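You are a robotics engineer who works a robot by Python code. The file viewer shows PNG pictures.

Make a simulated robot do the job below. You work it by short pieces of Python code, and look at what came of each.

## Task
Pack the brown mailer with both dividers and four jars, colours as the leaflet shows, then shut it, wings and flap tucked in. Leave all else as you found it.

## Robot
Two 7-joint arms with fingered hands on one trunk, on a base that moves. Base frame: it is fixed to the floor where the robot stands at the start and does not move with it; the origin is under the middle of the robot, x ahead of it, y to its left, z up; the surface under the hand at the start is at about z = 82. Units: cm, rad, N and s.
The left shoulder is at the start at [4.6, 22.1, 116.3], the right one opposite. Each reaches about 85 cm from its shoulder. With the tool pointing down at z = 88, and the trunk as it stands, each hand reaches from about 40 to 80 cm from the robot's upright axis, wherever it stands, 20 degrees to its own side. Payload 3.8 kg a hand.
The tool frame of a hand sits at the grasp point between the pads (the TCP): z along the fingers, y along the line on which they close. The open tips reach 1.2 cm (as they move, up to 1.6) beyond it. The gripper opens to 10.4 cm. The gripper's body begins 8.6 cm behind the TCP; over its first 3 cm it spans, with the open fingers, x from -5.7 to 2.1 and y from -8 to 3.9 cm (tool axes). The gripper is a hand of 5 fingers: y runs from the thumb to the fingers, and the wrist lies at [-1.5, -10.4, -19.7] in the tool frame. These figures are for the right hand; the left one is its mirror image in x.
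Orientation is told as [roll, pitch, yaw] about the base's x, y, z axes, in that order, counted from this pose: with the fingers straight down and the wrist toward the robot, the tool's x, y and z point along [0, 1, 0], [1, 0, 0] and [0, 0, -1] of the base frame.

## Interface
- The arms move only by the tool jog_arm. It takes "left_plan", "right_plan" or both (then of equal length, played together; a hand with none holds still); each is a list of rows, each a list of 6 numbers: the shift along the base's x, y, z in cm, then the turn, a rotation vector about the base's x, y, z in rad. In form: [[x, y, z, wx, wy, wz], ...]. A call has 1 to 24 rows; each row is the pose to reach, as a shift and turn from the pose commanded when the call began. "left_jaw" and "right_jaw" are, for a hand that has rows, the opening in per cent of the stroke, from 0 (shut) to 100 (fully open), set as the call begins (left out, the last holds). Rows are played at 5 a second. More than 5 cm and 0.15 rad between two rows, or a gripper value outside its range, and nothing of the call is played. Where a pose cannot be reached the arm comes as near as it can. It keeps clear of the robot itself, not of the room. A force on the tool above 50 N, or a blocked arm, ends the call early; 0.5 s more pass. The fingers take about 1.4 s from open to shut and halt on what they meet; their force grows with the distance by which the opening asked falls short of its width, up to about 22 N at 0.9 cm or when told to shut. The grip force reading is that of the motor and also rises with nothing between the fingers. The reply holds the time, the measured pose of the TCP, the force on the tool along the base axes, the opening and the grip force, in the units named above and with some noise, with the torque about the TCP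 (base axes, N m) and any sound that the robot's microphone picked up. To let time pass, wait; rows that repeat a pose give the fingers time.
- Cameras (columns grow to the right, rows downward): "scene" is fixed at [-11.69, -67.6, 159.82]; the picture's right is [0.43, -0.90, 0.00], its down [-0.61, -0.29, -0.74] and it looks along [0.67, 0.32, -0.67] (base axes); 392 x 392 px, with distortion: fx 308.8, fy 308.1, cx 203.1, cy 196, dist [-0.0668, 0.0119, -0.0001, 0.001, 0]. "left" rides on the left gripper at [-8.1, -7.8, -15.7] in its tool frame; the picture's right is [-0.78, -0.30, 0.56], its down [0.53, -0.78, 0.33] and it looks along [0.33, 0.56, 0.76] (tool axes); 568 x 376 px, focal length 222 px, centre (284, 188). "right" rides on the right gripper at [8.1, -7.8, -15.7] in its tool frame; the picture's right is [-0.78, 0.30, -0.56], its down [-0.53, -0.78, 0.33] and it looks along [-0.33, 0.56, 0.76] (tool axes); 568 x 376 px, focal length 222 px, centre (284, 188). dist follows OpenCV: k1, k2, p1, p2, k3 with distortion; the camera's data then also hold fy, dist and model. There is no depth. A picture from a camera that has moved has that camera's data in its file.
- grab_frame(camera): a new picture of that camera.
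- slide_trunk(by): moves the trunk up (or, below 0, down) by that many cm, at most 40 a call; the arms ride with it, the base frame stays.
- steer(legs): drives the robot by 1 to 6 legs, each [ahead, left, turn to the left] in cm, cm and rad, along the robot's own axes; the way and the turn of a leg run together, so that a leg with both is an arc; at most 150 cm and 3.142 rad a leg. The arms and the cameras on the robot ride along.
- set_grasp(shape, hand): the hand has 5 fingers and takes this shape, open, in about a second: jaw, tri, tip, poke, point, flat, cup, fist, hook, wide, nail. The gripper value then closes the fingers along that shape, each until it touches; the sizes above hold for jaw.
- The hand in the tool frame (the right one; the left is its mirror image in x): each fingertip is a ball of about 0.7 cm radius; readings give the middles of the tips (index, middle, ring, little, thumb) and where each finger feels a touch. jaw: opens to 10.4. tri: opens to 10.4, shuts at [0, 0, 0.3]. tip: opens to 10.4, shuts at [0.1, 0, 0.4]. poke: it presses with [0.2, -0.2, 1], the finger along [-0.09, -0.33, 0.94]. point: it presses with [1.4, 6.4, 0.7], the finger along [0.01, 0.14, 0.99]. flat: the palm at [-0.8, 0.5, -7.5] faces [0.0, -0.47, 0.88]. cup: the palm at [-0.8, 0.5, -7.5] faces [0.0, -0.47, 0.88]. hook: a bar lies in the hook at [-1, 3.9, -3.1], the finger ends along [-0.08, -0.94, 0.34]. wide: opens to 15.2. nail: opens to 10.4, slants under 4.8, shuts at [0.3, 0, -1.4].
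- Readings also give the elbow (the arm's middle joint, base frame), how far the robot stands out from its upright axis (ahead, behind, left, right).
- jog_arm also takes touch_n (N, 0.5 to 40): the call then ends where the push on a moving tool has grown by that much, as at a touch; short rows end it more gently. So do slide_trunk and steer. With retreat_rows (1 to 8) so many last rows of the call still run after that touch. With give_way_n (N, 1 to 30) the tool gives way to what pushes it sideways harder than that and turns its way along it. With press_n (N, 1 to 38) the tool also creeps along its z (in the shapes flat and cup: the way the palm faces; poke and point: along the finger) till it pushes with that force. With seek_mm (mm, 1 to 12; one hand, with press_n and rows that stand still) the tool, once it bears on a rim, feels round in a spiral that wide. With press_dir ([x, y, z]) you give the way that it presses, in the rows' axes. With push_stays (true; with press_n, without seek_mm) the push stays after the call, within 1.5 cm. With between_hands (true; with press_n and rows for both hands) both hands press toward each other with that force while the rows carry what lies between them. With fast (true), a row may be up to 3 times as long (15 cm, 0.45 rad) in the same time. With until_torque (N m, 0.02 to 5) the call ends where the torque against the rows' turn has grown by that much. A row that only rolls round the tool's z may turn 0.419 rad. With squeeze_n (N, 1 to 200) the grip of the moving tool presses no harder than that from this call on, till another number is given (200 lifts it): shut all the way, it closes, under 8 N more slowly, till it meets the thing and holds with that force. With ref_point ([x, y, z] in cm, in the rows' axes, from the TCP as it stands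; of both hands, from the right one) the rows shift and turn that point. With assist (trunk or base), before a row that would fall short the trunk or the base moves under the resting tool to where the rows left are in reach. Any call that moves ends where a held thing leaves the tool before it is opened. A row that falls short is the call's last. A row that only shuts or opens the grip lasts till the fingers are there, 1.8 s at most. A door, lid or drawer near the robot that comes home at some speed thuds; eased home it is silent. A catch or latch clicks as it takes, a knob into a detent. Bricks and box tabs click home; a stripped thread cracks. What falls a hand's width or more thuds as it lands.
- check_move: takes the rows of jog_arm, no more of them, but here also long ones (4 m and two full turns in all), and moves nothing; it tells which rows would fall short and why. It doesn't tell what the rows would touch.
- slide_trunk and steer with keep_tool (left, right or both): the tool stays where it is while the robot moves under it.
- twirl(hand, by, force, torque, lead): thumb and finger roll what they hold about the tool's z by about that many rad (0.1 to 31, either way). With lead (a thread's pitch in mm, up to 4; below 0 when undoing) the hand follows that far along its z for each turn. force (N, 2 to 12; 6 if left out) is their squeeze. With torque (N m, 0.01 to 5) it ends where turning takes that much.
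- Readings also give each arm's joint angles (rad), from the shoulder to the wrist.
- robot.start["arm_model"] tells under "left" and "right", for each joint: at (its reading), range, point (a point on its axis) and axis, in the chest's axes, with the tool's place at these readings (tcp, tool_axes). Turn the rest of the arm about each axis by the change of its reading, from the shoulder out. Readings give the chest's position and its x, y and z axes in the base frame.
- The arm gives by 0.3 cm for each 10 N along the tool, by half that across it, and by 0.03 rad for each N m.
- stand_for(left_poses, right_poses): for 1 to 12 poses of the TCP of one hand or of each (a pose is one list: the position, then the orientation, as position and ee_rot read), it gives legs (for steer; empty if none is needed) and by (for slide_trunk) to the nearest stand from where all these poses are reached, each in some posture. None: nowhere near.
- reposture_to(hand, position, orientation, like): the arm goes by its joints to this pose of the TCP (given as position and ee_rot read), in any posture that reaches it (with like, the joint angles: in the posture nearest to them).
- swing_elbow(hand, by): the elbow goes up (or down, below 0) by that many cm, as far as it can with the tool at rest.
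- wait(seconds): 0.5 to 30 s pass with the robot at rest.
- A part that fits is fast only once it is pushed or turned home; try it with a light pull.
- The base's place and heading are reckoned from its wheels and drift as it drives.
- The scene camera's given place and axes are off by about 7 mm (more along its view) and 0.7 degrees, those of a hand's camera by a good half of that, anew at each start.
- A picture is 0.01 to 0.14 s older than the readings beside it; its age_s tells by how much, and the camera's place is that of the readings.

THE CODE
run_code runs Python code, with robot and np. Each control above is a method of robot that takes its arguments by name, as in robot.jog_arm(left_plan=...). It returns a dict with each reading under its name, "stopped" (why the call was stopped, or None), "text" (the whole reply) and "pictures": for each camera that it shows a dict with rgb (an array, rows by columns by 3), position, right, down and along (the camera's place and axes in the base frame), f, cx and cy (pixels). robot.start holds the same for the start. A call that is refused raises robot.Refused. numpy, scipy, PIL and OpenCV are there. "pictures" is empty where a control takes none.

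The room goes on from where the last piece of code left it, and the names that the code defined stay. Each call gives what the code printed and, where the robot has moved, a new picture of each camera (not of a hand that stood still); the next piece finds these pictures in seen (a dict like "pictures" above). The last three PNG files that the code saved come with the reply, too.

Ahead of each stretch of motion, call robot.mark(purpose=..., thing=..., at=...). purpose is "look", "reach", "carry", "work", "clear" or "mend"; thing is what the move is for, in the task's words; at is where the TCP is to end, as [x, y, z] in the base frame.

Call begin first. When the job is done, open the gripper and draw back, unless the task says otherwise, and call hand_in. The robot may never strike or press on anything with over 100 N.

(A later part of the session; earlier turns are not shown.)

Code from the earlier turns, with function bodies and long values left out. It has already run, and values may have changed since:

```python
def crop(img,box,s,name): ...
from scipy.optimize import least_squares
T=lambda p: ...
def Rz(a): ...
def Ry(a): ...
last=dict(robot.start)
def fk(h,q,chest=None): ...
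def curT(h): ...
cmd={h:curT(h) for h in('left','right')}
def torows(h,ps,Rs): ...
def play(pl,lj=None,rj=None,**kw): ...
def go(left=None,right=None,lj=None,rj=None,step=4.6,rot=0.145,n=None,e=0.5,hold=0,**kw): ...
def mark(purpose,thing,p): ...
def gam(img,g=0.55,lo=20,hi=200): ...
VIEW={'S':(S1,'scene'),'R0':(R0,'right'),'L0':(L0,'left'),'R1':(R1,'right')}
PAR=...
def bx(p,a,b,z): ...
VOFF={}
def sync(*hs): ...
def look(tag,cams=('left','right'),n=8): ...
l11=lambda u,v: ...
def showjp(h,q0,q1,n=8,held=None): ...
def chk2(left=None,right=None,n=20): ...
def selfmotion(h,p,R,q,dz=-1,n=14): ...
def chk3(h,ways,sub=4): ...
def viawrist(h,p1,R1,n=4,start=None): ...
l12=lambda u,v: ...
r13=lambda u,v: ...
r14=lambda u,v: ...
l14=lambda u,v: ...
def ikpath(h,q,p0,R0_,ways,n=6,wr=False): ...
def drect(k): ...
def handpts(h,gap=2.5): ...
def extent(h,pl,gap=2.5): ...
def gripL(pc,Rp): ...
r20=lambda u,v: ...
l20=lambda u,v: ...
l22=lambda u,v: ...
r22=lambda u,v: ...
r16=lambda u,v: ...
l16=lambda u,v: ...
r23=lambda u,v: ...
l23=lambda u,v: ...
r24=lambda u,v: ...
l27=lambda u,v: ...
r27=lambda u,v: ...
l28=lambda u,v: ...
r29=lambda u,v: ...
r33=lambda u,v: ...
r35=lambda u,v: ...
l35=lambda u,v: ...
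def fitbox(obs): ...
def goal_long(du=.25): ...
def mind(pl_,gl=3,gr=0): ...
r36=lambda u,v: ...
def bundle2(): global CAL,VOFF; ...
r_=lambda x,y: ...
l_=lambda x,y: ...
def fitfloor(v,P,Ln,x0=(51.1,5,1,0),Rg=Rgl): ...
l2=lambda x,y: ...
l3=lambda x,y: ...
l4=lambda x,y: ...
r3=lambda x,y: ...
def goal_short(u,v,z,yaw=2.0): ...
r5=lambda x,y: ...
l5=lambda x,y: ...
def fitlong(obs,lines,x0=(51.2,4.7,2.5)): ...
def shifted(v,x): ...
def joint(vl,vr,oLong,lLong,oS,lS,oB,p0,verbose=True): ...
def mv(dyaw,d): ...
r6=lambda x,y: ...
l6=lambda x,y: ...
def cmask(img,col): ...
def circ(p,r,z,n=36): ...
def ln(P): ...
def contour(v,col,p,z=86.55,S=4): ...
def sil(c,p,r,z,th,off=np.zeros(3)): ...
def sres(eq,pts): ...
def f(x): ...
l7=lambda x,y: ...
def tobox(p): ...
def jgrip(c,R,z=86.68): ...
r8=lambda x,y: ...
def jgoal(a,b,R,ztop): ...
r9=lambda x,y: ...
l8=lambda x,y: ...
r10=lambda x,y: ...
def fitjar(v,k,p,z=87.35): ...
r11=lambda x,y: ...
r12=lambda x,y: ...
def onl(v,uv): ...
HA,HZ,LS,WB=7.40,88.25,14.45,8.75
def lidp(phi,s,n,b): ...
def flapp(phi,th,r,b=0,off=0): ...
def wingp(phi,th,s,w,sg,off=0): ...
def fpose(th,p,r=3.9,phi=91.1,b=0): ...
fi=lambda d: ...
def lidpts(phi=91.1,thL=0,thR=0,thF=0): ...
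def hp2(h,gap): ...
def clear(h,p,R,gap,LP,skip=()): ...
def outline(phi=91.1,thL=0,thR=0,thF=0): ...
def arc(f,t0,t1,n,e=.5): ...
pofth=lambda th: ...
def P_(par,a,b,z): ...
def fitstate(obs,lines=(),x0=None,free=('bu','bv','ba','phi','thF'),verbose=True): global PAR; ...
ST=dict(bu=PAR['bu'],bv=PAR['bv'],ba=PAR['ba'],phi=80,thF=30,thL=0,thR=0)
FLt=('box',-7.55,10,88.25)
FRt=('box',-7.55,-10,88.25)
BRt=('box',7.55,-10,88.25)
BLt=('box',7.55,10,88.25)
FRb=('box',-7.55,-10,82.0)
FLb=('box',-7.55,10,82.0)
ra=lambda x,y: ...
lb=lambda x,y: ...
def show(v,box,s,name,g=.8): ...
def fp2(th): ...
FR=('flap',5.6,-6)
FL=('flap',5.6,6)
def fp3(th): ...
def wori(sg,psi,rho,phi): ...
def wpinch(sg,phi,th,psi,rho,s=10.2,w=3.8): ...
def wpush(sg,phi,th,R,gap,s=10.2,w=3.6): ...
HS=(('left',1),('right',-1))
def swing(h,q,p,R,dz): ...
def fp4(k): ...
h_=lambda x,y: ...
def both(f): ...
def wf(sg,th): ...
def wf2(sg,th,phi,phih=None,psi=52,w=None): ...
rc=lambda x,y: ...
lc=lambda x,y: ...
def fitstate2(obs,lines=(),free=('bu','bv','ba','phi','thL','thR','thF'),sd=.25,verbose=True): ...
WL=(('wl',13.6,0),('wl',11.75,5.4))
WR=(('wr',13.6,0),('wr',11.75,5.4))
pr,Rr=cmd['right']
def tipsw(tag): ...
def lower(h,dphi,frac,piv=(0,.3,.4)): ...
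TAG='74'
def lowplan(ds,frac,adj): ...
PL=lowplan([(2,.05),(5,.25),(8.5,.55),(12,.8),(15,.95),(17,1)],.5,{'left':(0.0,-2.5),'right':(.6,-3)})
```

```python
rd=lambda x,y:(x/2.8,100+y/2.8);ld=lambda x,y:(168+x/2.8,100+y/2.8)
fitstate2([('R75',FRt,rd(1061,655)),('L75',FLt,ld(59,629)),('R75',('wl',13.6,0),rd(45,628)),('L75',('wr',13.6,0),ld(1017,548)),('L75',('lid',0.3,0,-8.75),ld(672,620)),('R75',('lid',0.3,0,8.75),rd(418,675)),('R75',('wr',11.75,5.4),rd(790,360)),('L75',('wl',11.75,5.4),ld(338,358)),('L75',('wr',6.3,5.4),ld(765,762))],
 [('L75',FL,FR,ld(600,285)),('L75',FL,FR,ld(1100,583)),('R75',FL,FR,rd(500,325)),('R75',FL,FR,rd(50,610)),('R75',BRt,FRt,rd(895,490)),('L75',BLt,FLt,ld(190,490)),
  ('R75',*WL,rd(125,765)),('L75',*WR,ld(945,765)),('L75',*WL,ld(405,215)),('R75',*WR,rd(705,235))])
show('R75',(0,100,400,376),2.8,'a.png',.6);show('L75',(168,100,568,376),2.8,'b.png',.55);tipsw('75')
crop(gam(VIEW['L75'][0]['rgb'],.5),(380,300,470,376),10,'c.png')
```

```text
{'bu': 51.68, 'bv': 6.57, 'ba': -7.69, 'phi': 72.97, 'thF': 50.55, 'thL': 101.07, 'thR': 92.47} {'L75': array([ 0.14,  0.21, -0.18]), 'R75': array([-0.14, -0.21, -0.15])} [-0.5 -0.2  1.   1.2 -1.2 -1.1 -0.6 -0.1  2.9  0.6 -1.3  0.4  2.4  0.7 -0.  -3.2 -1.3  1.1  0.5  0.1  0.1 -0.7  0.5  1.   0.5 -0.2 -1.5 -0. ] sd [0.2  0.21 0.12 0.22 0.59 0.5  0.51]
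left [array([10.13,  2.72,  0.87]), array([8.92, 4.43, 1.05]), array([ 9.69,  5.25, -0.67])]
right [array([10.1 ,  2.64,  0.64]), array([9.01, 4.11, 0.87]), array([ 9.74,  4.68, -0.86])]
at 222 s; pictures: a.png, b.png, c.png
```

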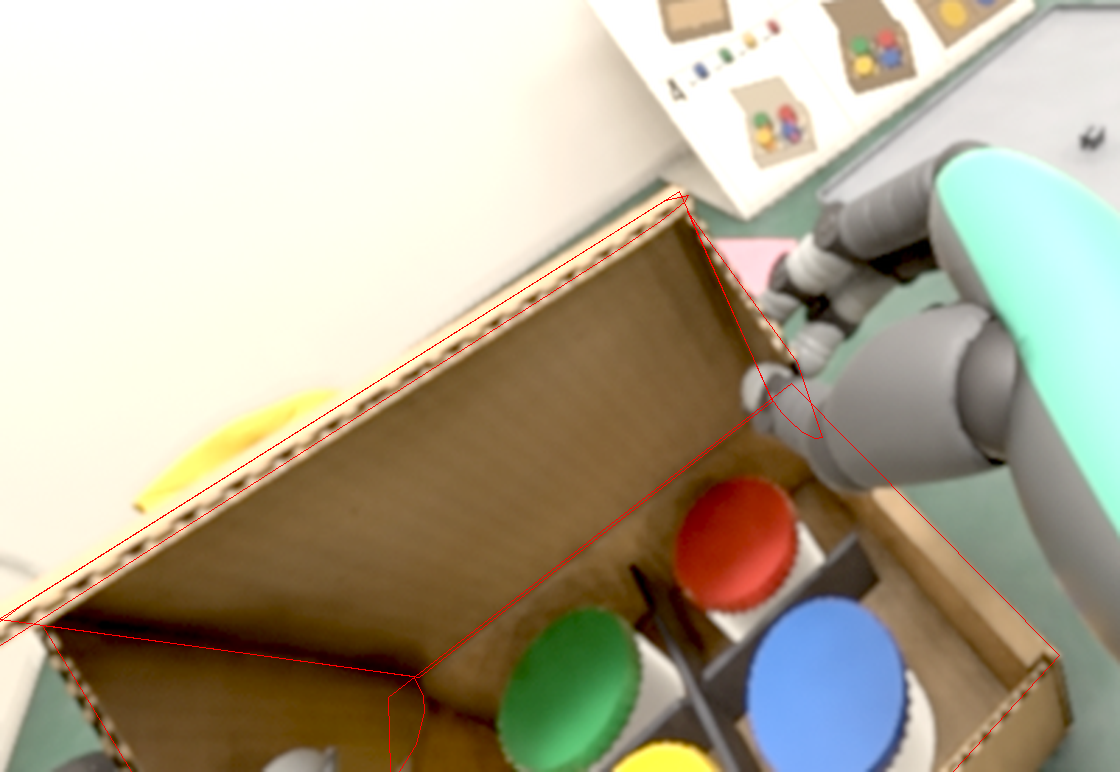

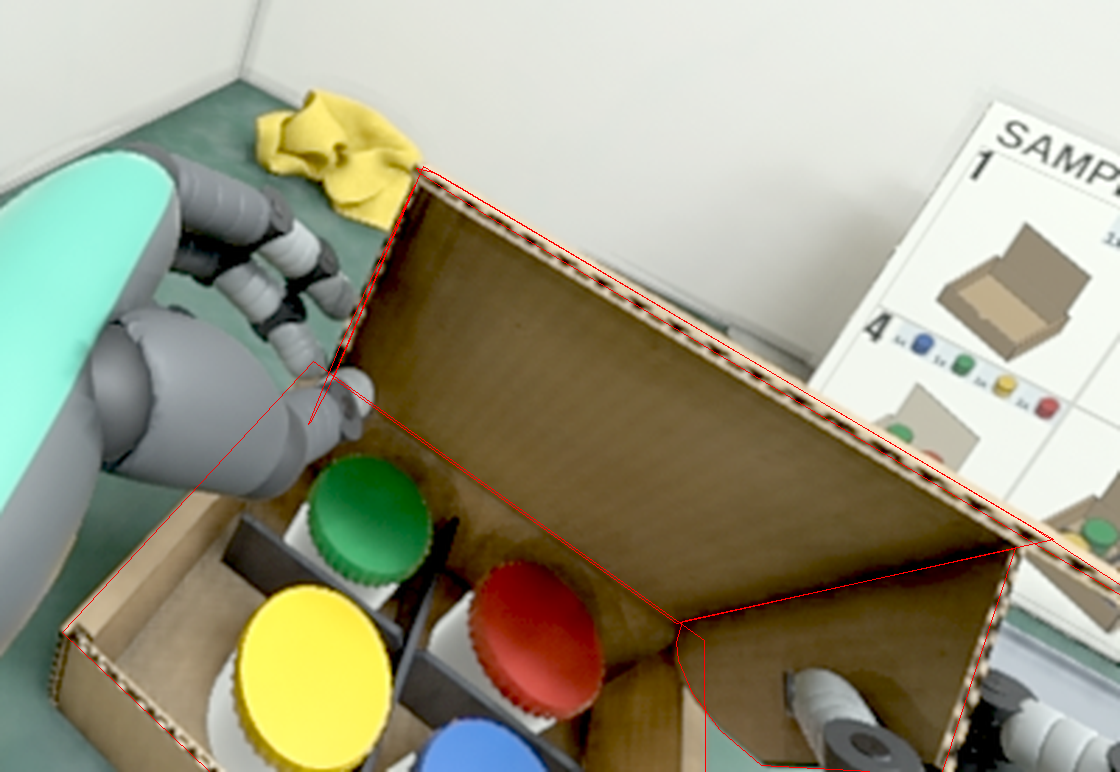

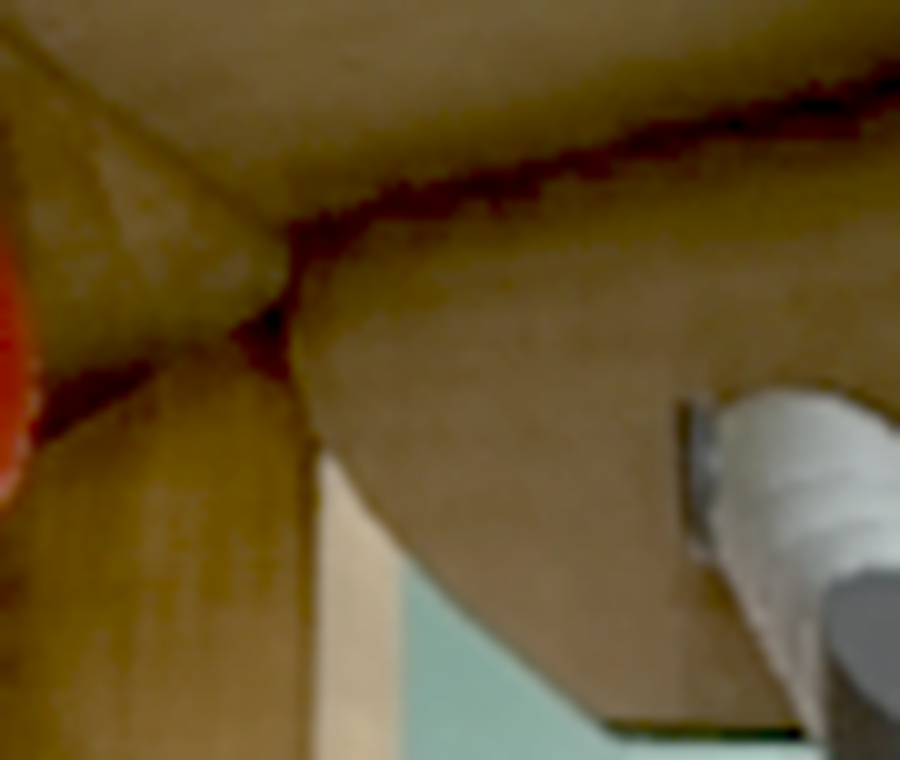

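```python
TAG='75'
PL=lowplan([(2,.35),(5,.75),(9,1),(14,1),(19,1),(24,1),(28.5,1),(32,1),(34.5,1),(36,1)],.42,{'left':(0.15,-.5),'right':(.35,-1)})
print(mind(PL,1,1),robot.check_move(**{h+'_plan':torows(h,*PL[h]) for h in PL})['text'].split('\n')[0])
for h in PL:
    q,info=ikpath(h,np.array(last[h+'_joint angles']),*cmd[h],list(zip(*PL[h])),n=1);print(h,q,fi(info),T(fk(h,q)[2][5]).round(),PL[h][0][-1])
mark('work','lid',PL['left'][0][-1])
play(PL,touch_n=10)
print(last['left_fingertips'],last['right_fingertips'])
look('76');ST.update(phi=39,thL=98,thR=96)
show('R76',(0,60,400,376),2.6,'a.png',.6);show('L76',(168,60,568,376),2.6,'b.png',.55)
```

```text
[4.3 4.2 4.1 4.1 4.1 4.1 4.1 4.1 4.1 4.1] every row is in reach
left [ 0.24  0.53 -0.44  1.82  0.1  -0.16  1.54] {'err': 0.0, 'tr': 1.5, 'ev': 26.0, 'ez': 91.0, 'j6': 0.16, 'mg': 0.6} [28. 19. 92.] [49.47 14.5  90.49]
right [ 0.48  0.12 -1.09  1.68 -1.2  -1.84  2.53] {'err': 0.0, 'tr': 1.1, 'ev': -29.0, 'ez': 89.0, 'j6': 1.84, 'mg': 0.15} [26.  2. 92.] [47.88 -0.82 90.89]
left p [50.52 14.25 93.26] eul [-66.2 -15.3  45.8] F [-0.27  1.41  0.4 ] tq [-0.05, 0.01, 0.04] gap 0.92 grip 5.7 elb [-3. 24. 93.] q [0.36, 0.607, -0.506, 1.906, 0.188, -0.394, 1.567]
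right p [48.86 -1.22 93.94] eul [ 67.2 -15.4 -66.6] F [-0.14 -2.99  2.5 ] tq [0.03, -0.01, -0.07] gap 0.5 grip 5.5 elb [ 24. -30.  89.] q [0.501, 0.091, -1.012, 1.789, -1.133, -1.859, 2.388]
  | left_touch: [[-1.27, 1.53, 1.07], -, -, -, -]
  | right_touch: [[1.11, 0.9, 0.65], [-0.51, 0.39, 0.92], -, -, [-0.13, -0.52, -0.57]]
  | left joints allow a turn about the tool's z of: [5.585, -2.618]
  | right joints allow a turn about the tool's z of: [0.873, -6.283]
  | stops so far: 1
  | stopped in row 7 (left hand): the held thing left the tool; the commanded pose is now the measured one
STOPPED stopped in row 7 (left hand): the held thing left the tool; the commanded pose is now the measured one
[[-0.82, 1.48, 0.26], [0.93, 0.72, 0.26], [2.48, -0.53, -6.38], [3.71, -0.64, -6.9], [-0.08, -0.54, 0.05]] [[0.92, 1.33, 0.42], [-0.89, 0.74, 0.3], [-2.47, -0.48, -6.47], [-3.58, -0.59, -6.86], [0.1, -0.77, 0.2]]
at 224 s; pictures: scene, right, left, a.png, b.png
```

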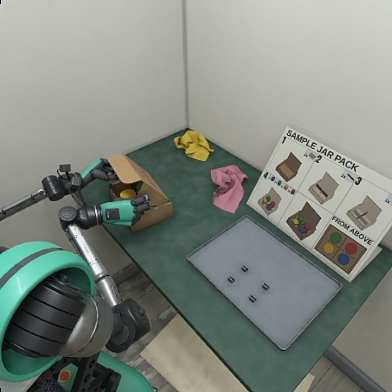

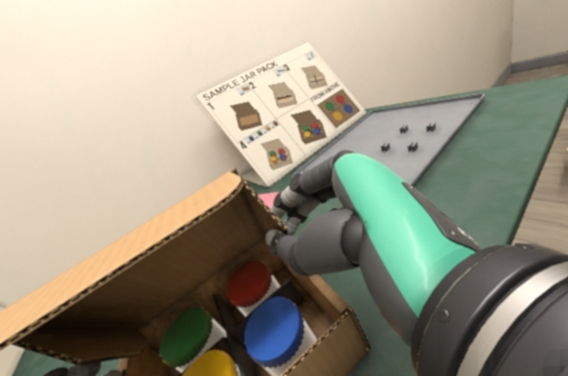

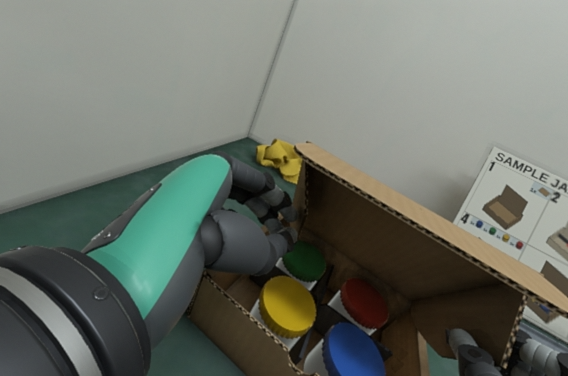

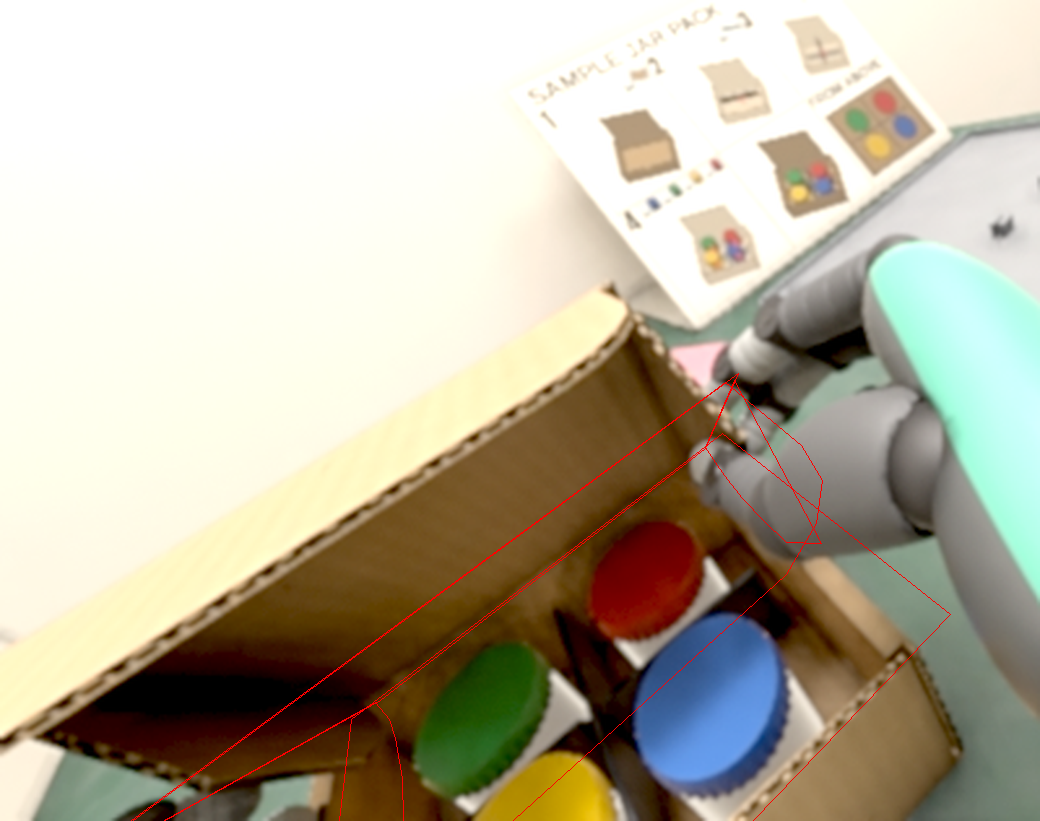

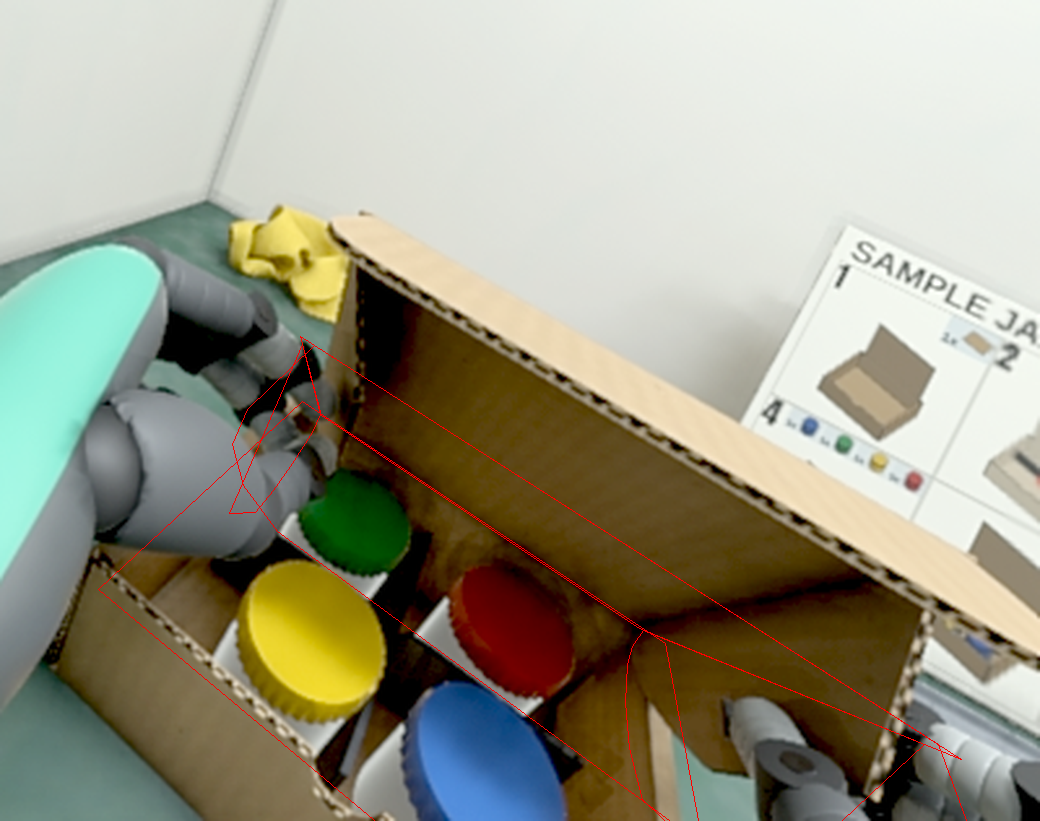

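```python
crop(gam(VIEW['L76'][0]['rgb'],.45),(250,130,350,280),7,'a.png')
crop(gam(VIEW['L76'][0]['rgb'],.45),(390,270,540,376),7,'b.png')
crop(gam(VIEW['R76'][0]['rgb'],.45),(0,300,180,376),6,'c.png')
```

```text
at 224 s; pictures: a.png, b.png, c.png
```

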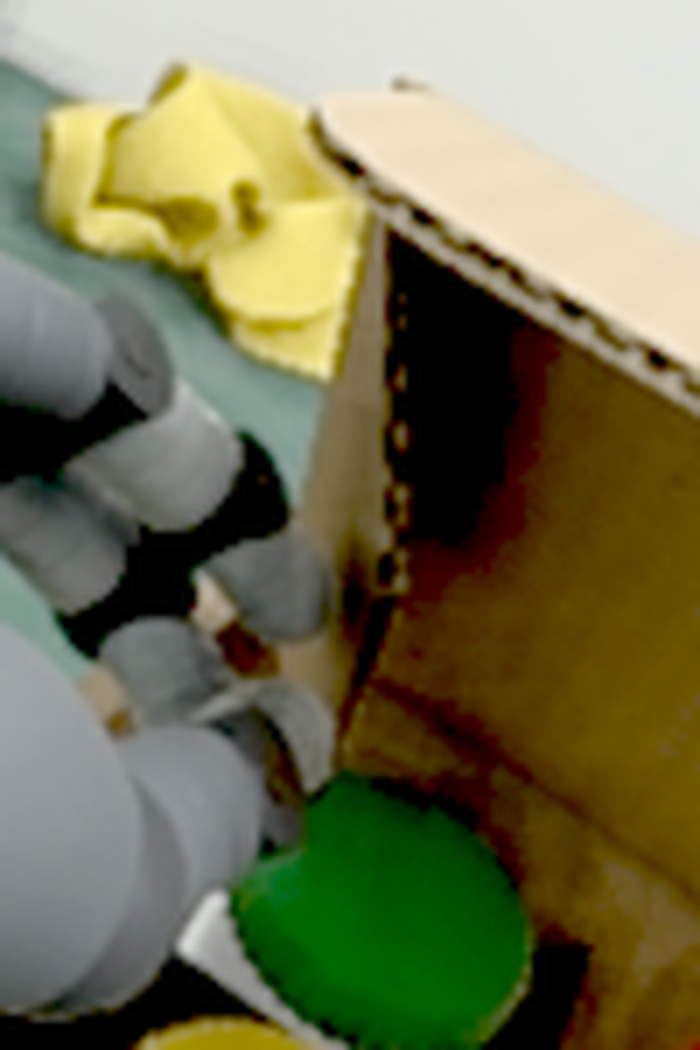

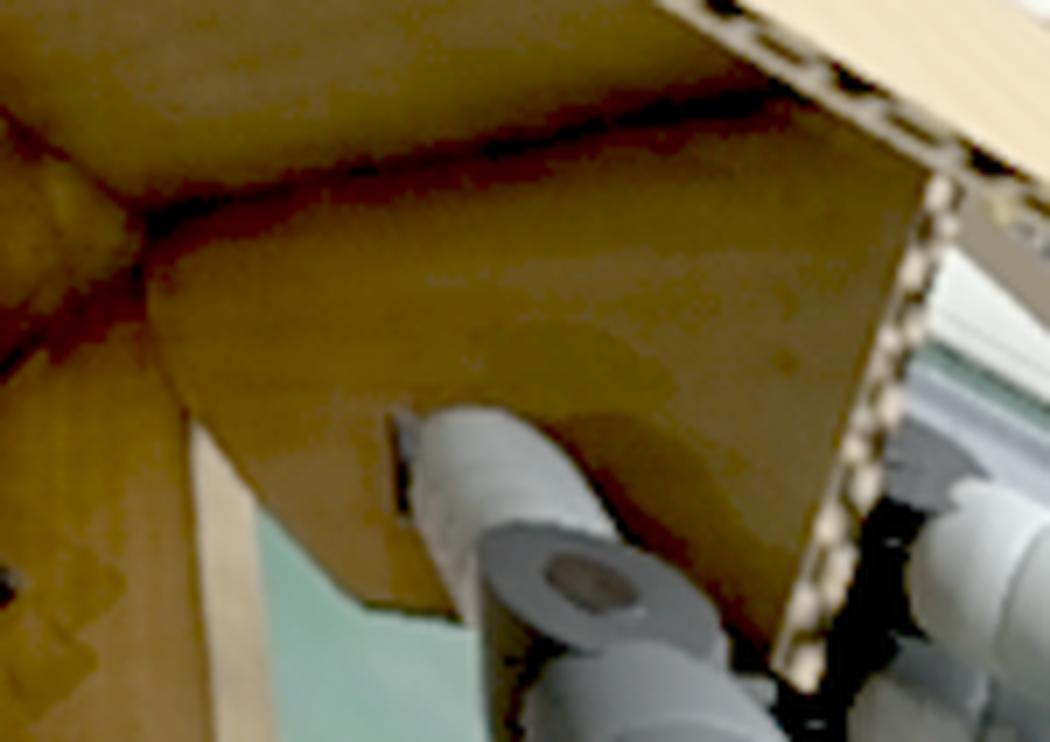

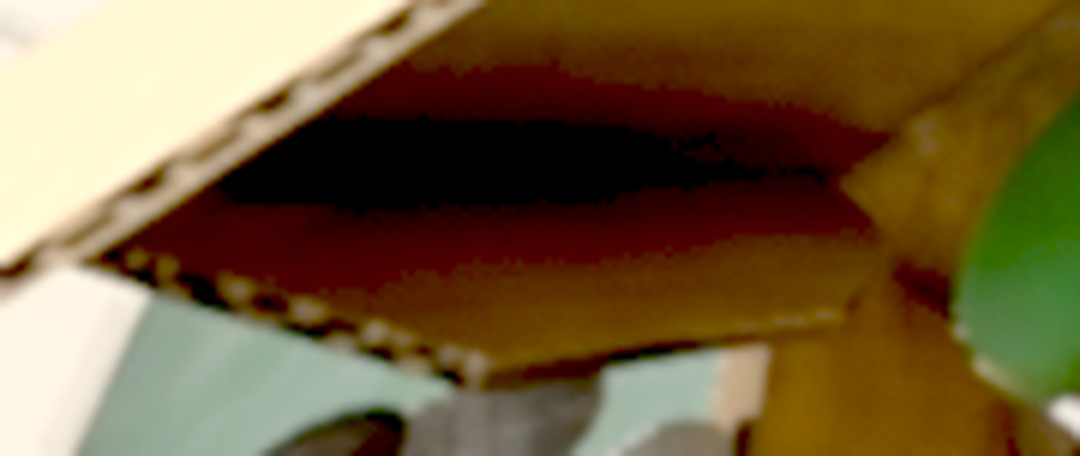

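```python
re_=lambda x,y:(x/2.6,60+y/2.6);le_=lambda x,y:(168+x/2.6,60+y/2.6)
la=lambda x,y:(250+x/7,130+y/7);lb=lambda x,y:(390+x/7,270+y/7);rcc=lambda x,y:(x/6,300+y/6)
ST.update(phi=58,thL=118,thR=84,bv=7.5)
fitstate2([('R76',FRt,re_(915,650)),('R76',FRb,re_(963,752)),('L76',FLt,le_(88,545)),('L76',FLb,le_(45,662)),('L76',('lid',0.3,0,-8.75),lb(140,225)),('R76',('lid',0.3,0,8.75),rcc(840,180)),
 ('R76',('wr',11.75,5.4),re_(747,440)),('L76',('wl',11.75,5.4),la(393,592)),('L76',('wr',6.3,5.4),lb(365,610)),('L76',('wr',11.75,5.4),lb(800,692)),('R76',('wl',11.75,5.4),rcc(478,380)),('R76',('wl',6.3,5.4),rcc(840,322)),('L76',('lid',LS,0,8.75),la(398,80)),('R76',('lid',LS,0,-8.75),re_(610,284))],
 [('L76',FL,FR,le_(600,392)),('L76',FL,FR,le_(1000,648)),('R76',FL,FR,re_(450,458)),('R76',FL,FR,re_(50,718)),('R76',BRt,FRt,re_(833,560)),('L76',BRt,FRt,lb(275,740)),('R76',*WL,rcc(140,265)),('L76',*WR,lb(940,190))])
show('R76',(0,60,400,376),2.6,'a.png',.6);show('L76',(168,60,568,376),2.6,'b.png',.55);tipsw('76')
```

```text
{'bu': 51.95, 'bv': 7.58, 'ba': -10.26, 'phi': 55.76, 'thF': 51.63, 'thL': 125.76, 'thR': 82.02} {'L76': array([ 0.12,  0.21, -0.3 ]), 'R76': array([-0.12, -0.21, -0.38])} [ 0.1 -0.   1.   0.9 -1.3  2.1  0.3 -0.5  3.  -2.8 -5.8 -0.6  0.  -0.5 -0.9  0.3  0.3  0.1 -0.3 -0.2  2.  -0.2 -1.4  0.1  0.9 -0.2  0.5  0.8 -3.9
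  0.6 -0.1  0.3 -1.9  0.8  0.3 -0.3] sd [0.19 0.21 0.12 0.16 0.41 0.39 0.39]
left [array([9.65, 4.12, 1.14]), array([8.63, 5.34, 2.19]), array([9.53, 6.27, 1.19])]
right [array([9.57, 2.96, 0.78]), array([8.57, 4.58, 0.9 ]), array([ 9.39,  4.65, -0.71])]
at 224 s; pictures: a.png, b.png
```

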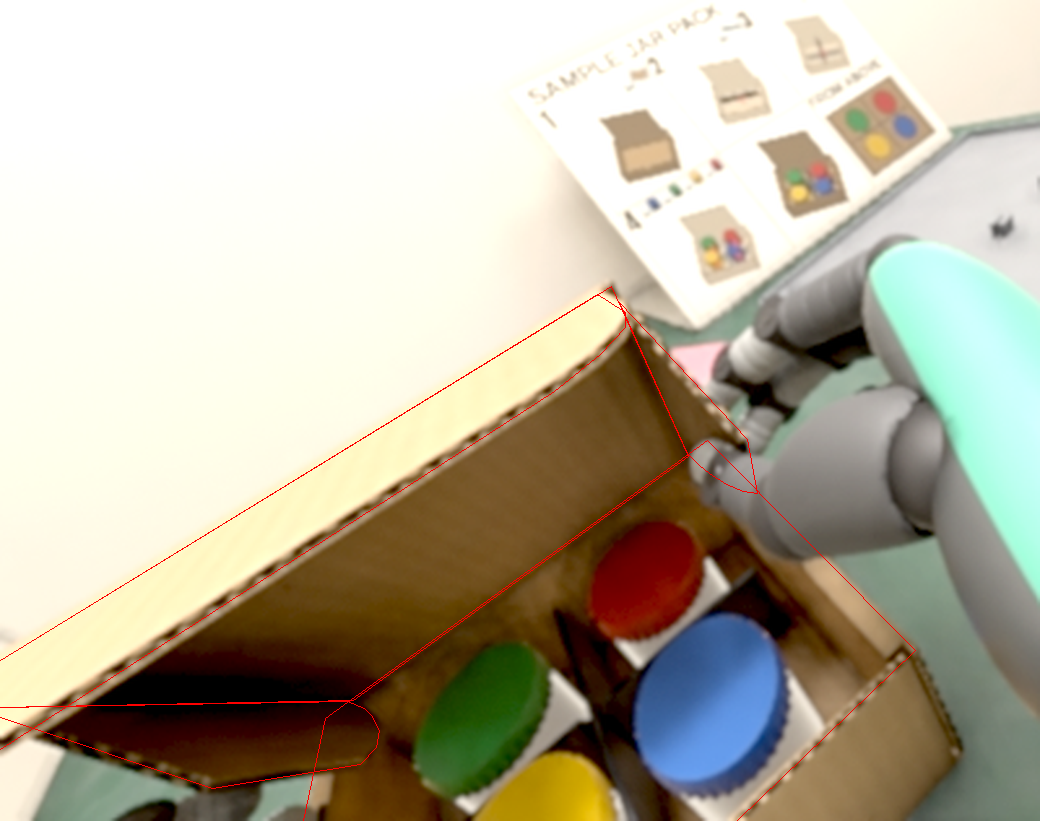

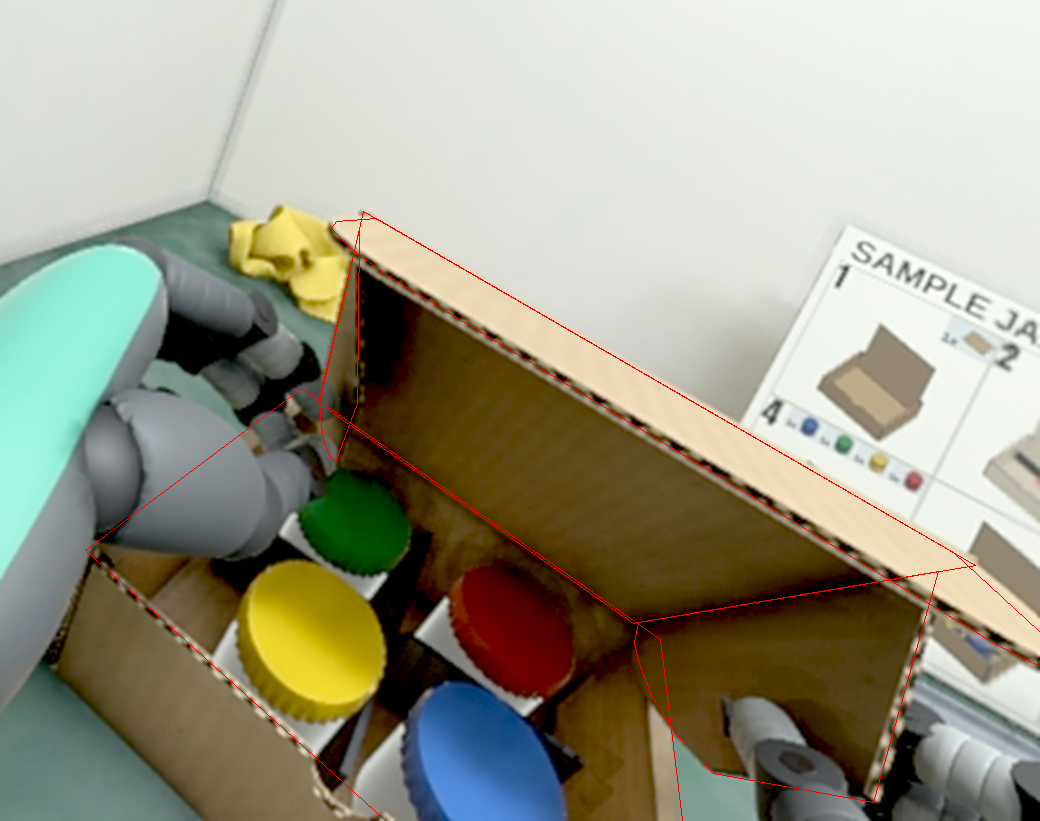

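```python
TAG='76'
PL=lowplan([(2,.3),(5,.6),(8,.85),(11,1),(13.5,1),(15.5,1)],.45,{'left':(0.45,0),'right':(.15,-3)})
print(mind(PL,1,1),robot.check_move(**{h+'_plan':torows(h,*PL[h]) for h in PL})['text'].split('\n')[0])
for h in PL:
    q,info=ikpath(h,np.array(last[h+'_joint angles']),*cmd[h],list(zip(*PL[h])),n=1);print(h,q,fi(info),T(fk(h,q)[2][5]).round(),PL[h][0][-1])
mark('work','lid',PL['right'][0][-1])
play(PL,touch_n=8)
print(last['left_fingertips'],last['right_fingertips'])
look('77');ST.update(phi=42,thL=118,thR=87)
show('R77',(0,60,400,376),2.6,'a.png',.6);show('L77',(168,60,568,376),2.6,'b.png',.55)
```

```text
[3.6 3.5 3.3 3.2 3.2 3.2] every row is in reach
left [ 0.24  0.53 -0.44  1.8   0.1  -0.14  1.55] {'err': 0.0, 'tr': 0.7, 'ev': 23.0, 'ez': 91.0, 'j6': 0.14, 'mg': 0.62} [28. 19. 91.] [49.71 14.86 90.51]
right [ 0.49  0.06 -1.08  1.62 -1.25 -1.89  2.54] {'err': 0.0, 'tr': 0.6, 'ev': -29.0, 'ez': 89.0, 'j6': 1.87, 'mg': 0.12} [26.  4. 92.] [47.81 -0.87 91.43]
left p [49.75 14.81 90.48] eul [-72.2 -19.   47.7] F [-0.38  1.9   0.2 ] tq [0.02, 0.01, 0.01] gap 0.38 grip 5.0 elb [-5. 21. 91.] q [0.243, 0.524, -0.44, 1.808, 0.101, -0.148, 1.545]
right p [47.82 -0.67 91.47] eul [ 73.3 -19.1 -71.1] F [-0.67 -1.48  3.3 ] tq [-0.01, -0.09, -0.12] gap 0.45 grip 5.0 elb [ 22. -29.  89.] q [0.45, 0.042, -1.038, 1.634, -1.299, -1.843, 2.513]
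  | left_touch: [[-1.25, 1.09, 1.16], -, -, -, -]
  | right_touch: [[1.11, 0.91, 0.57], [-0.48, 0.36, 0.94], -, -, [-0.12, -0.49, -0.63]]
  | left joints allow a turn about the tool's z of: [5.411, -2.967]
  | right joints allow a turn about the tool's z of: [0.698, -6.283]
  | stops so far: 1
[[-0.76, 1.08, 0.29], [0.82, 0.55, 0.26], [2.48, -0.53, -6.38], [3.71, -0.64, -6.9], [-0.13, -0.32, 0.09]] [[0.92, 1.33, 0.42], [-0.88, 0.65, 0.25], [-2.47, -0.48, -6.47], [-3.58, -0.59, -6.86], [0.25, -0.66, 0.22]]
at 226 s; pictures: scene, right, left, a.png, b.png
```

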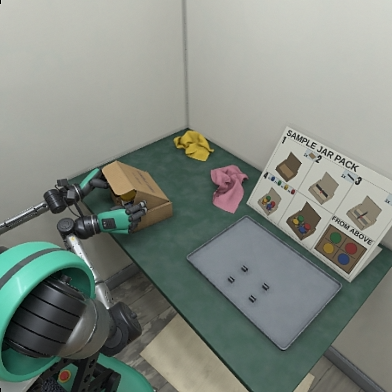

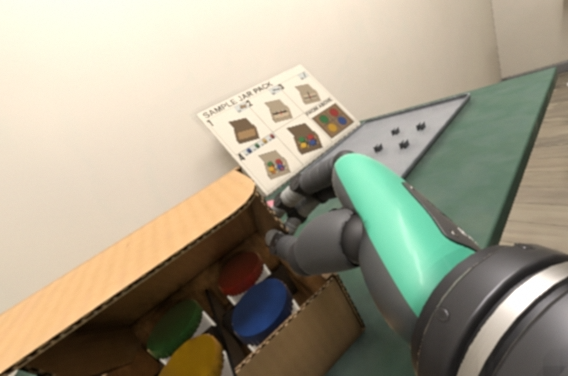

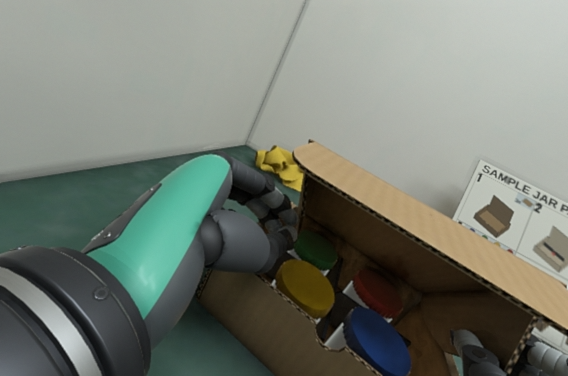

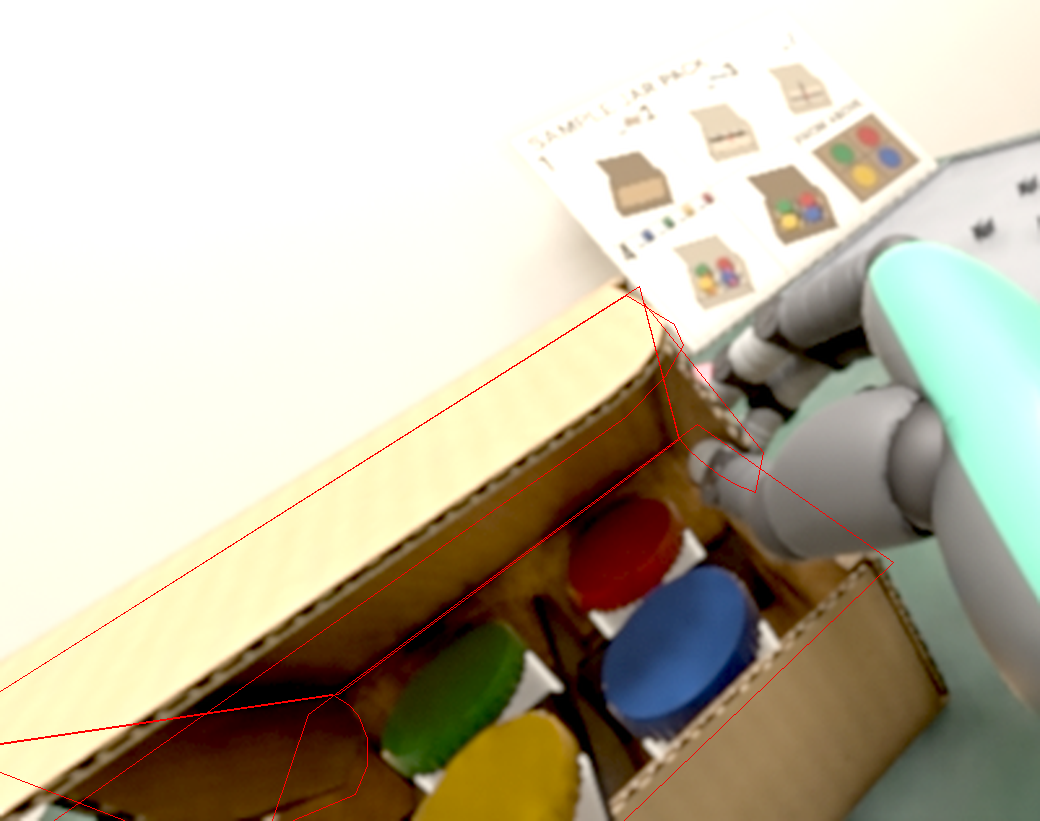

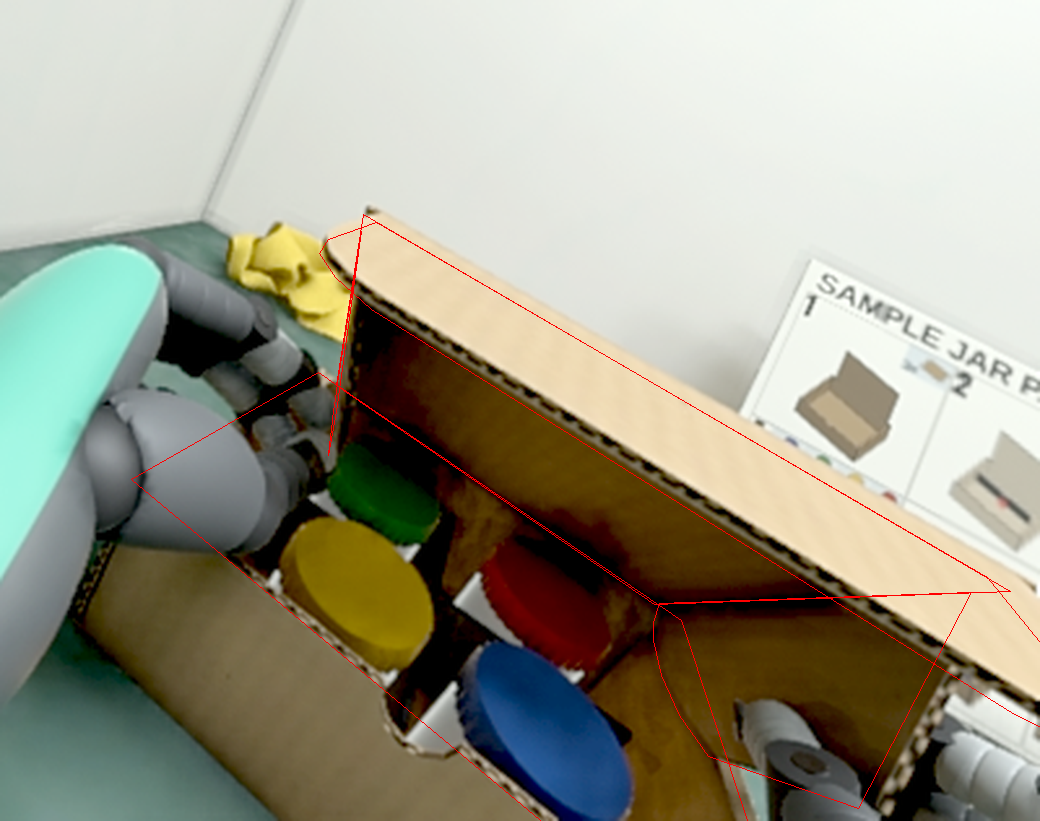

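```python
fitstate2([('R77',FRt,re_(880,558)),('R77',FRb,re_(950,695)),('L77',FLb,le_(73,622)),('L77',('lid',0.3,0,-8.75),le_(655,606)),('R77',('wr',11.75,5.4),re_(748,447)),('L77',('wr',6.3,5.4),le_(712,757)),('L77',('lid',LS,0,8.75),le_(368,208)),('R77',('lid',LS,0,-8.75),re_(624,280))],
 [('L77',FL,FR,le_(600,440)),('L77',FL,FR,le_(1000,690)),('R77',FL,FR,re_(450,520)),('R77',FL,FR,re_(50,797)),('L77',FLt,FRt,le_(320,630)),('L77',FLt,FRt,le_(540,808)),('R77',FLt,FRt,re_(700,725)),('L77',FLb,FRb,le_(275,818)),('R77',FLb,FRb,re_(846,818)),('L77',*WR,le_(945,685)),('L77',*WR,le_(882,815)),('L77',*WL,le_(348,400)),('R77',*WL,re_(80,808))])
show('R77',(0,60,400,376),2.6,'a.png',.6);show('L77',(168,60,568,376),2.6,'b.png',.55);tipsw('77')
crop(gam(VIEW['L77'][0]['rgb'],.45),(390,270,540,376),7,'c.png')
```

```text
{'bu': 51.93, 'bv': 7.65, 'ba': -9.83, 'phi': 42.01, 'thF': 52.1, 'thL': 119.16, 'thR': 86.89} {'L77': array([ 0.17,  0.21, -0.29]), 'R77': array([-0.17, -0.21, -0.32])} [-0.6 -0.3  0.9 -0.  -1.6 -0.6  4.  -1.5  0.3 -0.1  3.6  0.3  1.2  0.2 -0.   0.5 -0.2  0.   0.5 -0.2 -0.6 -1.5 -0.8  0.7  0.8 -0.1 -1.4  0.2 -0.1] sd [0.2  0.21 0.15 0.2  0.77 0.52 0.55]
left [array([9.2 , 4.52, 0.89]), array([8.46, 5.68, 1.84]), array([9.25, 6.07, 0.88])]
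right [array([9.47, 3.13, 0.78]), array([8.74, 4.91, 0.93]), array([ 9.52,  4.72, -0.6 ])]
at 226 s; pictures: a.png, b.png, c.png
```

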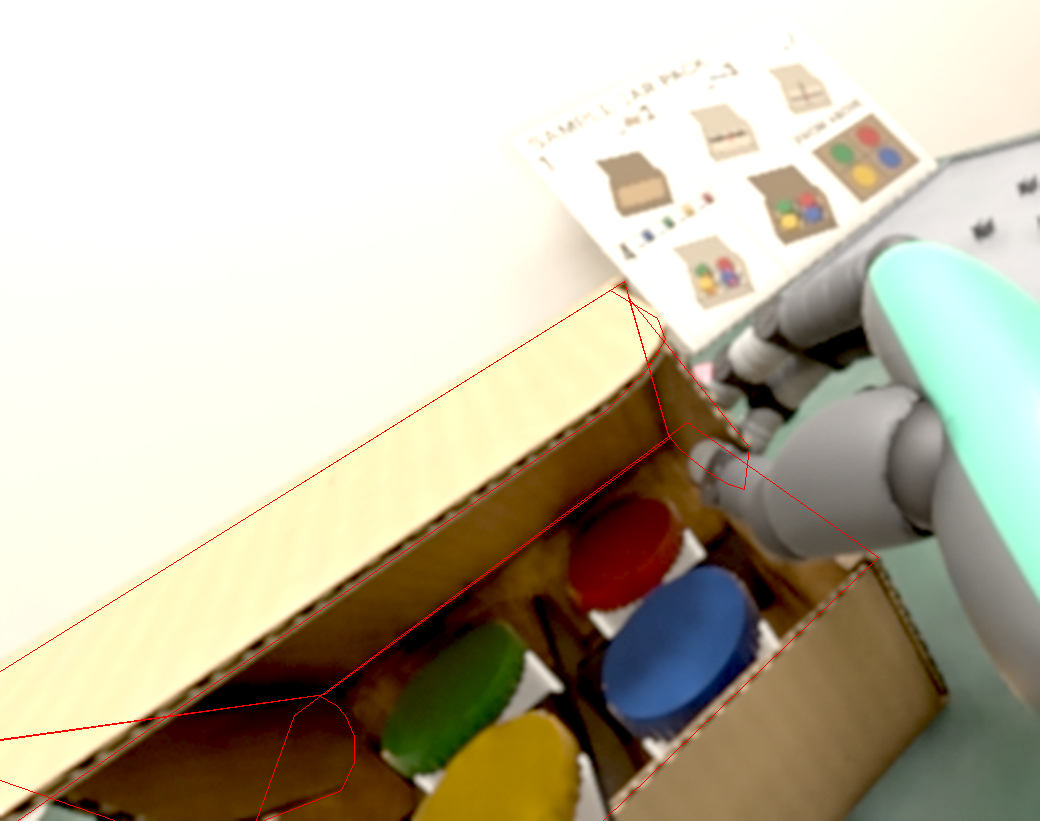

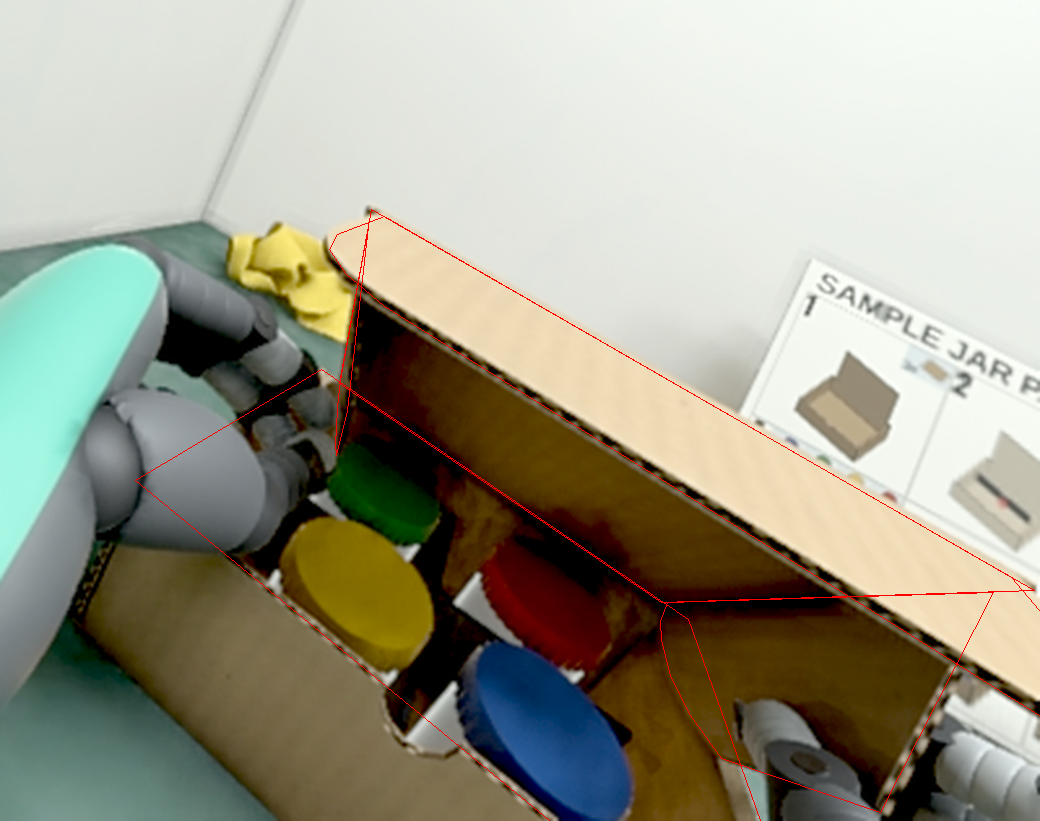

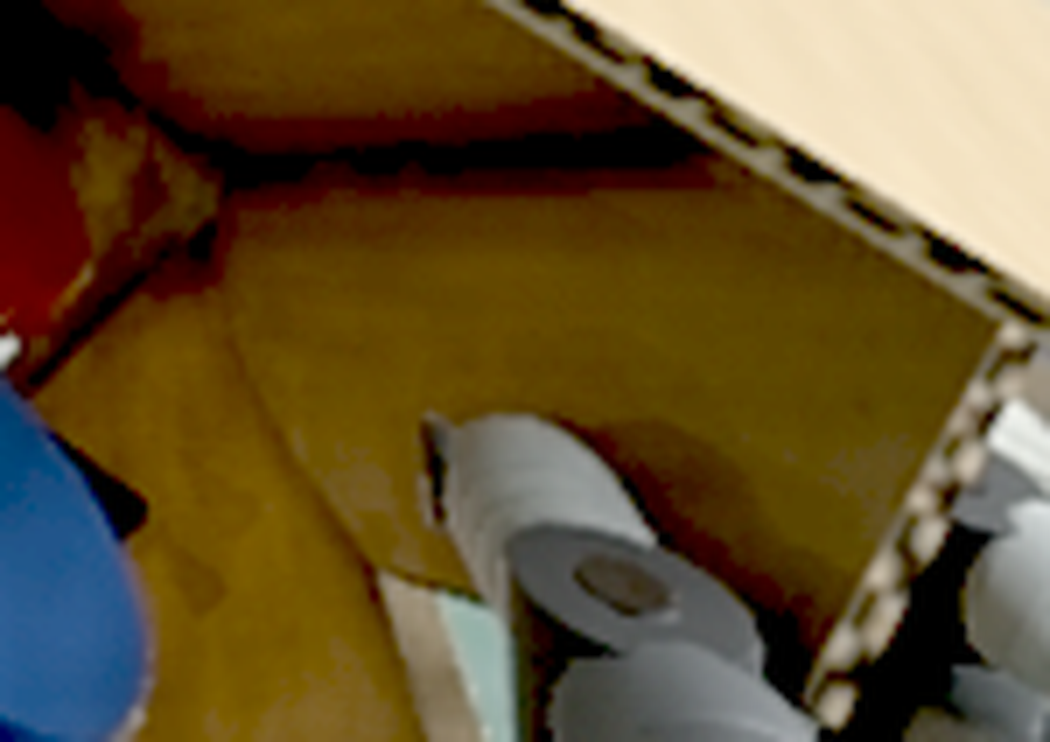

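```python
import inspect
print(ST, PAR)
look('78',['left','right','scene'])
print([k for k in VIEW if k.endswith('78')])
```

```text
{'bu': np.float64(51.93056473599487), 'bv': np.float64(7.649287809010946), 'ba': np.float64(-9.834681838173882), 'phi': np.float64(42.00520233173499), 'thF': np.float64(52.104629450474754), 'thL': np.float64(119.15824870352941), 'thR': np.float64(86.88502505661005)} {'bu': np.float64(51.93056473599487), 'bv': np.float64(7.649287809010946), 'ba': np.float64(-9.834681838173882), 'hw': np.float64(10.013554332628535), 'hd': np.float64(7.548520549957365), 'zt': np.float64(82.02120008655288), 'H': np.float64(6.226579613318471), 'wt': np.float64(1.1066682544083832), 'ft': np.float64(0.5918148473897462), 'lu': np.float64(54.34390004498569), 'lv': np.float64(-38.71644455650949), 'll': np.float64(8.118555921546495), 'su': np.float64(59.83637816607938), 'sv': np.float64(-38.8142904028404), 'sl': np.float64(6.38327946247394), 'dz0': np.float64(81.98937502800563), 'dh': np.float64(3.80966670131414), 'dt': np.float64(0.29264096923709676), 'da': np.float64(-0.12343968493841145)}
['L78', 'R78', 'S78']
at 226 s; pictures: none, as the robot has not moved
```

```python
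from PIL import Image
print(type(VIEW['L78']), VIEW['L78'].keys())
for k in ['L78','R78','S78']:
    im=np.clip(VIEW[k]['rgb'],0,255).astype(np.uint8)
    s=2 if k!='S78' else 3
    Image.fromarray(im).resize((im.shape[1]*s,im.shape[0]*s),Image.LANCZOS).save(f'/tmp/{k}.png')
```

```text
Traceback (most recent call last):
  File "code164", line 3, in <module>
    print(type(VIEW['L78']), VIEW['L78'].keys())
                             ^^^^^^^^^^^^^^^^
AttributeError: 'tuple' object has no attribute 'keys'
at 226 s; pictures: none, as the robot has not moved
```

```python
for k in ['L78','R78','S78']:
    im=np.clip(VIEW[k][0]['rgb'],0,255).astype(np.uint8)
    s=2 if k!='S78' else 3
    Image.fromarray(im).resize((im.shape[1]*s,im.shape[0]*s),Image.LANCZOS).save(f'/tmp/{k}.png')
print(last.keys())
```

```text
dict_keys(['stopped', 'text', 'clock', 'left_position', 'left_ee_rot', 'left_force', 'left_wrist_torque', 'left_finger_gap', 'left_grip_force', 'left_shape', 'left_fingertips', 'left_joint angles', 'left_elbow', 'right_position', 'right_ee_rot', 'right_force', 'right_wrist_torque', 'right_finger_gap', 'right_grip_force', 'right_shape', 'right_fingertips', 'right_joint angles', 'right_elbow', 'trunk travel left (down, up)', 'robot x, y, heading', 'stands out', 'chest position', 'chest axes', 'pictures', 'arm_model', "right joints allow a turn about the tool's z of", 'left_mean force', 'right_mean force', 'right_touch', "left joints allow a turn about the tool's z of", 'the left forearm leant on something, up to 22 N', 'stops so far', 'stopped in row 6 (left hand)', 'left_touch', 'stopped in row 4 (right hand)', 'stopped in row 7 (left hand)', 'stopped in row 3 (left hand)', 'stopped in row 2 (right hand)', 'stopped in row 3 (right hand)', 'stopped in row 8 (left hand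)', 'stopped in row 8 (right hand)'])
at 226 s; pictures: L78.png, R78.png, S78.png
```

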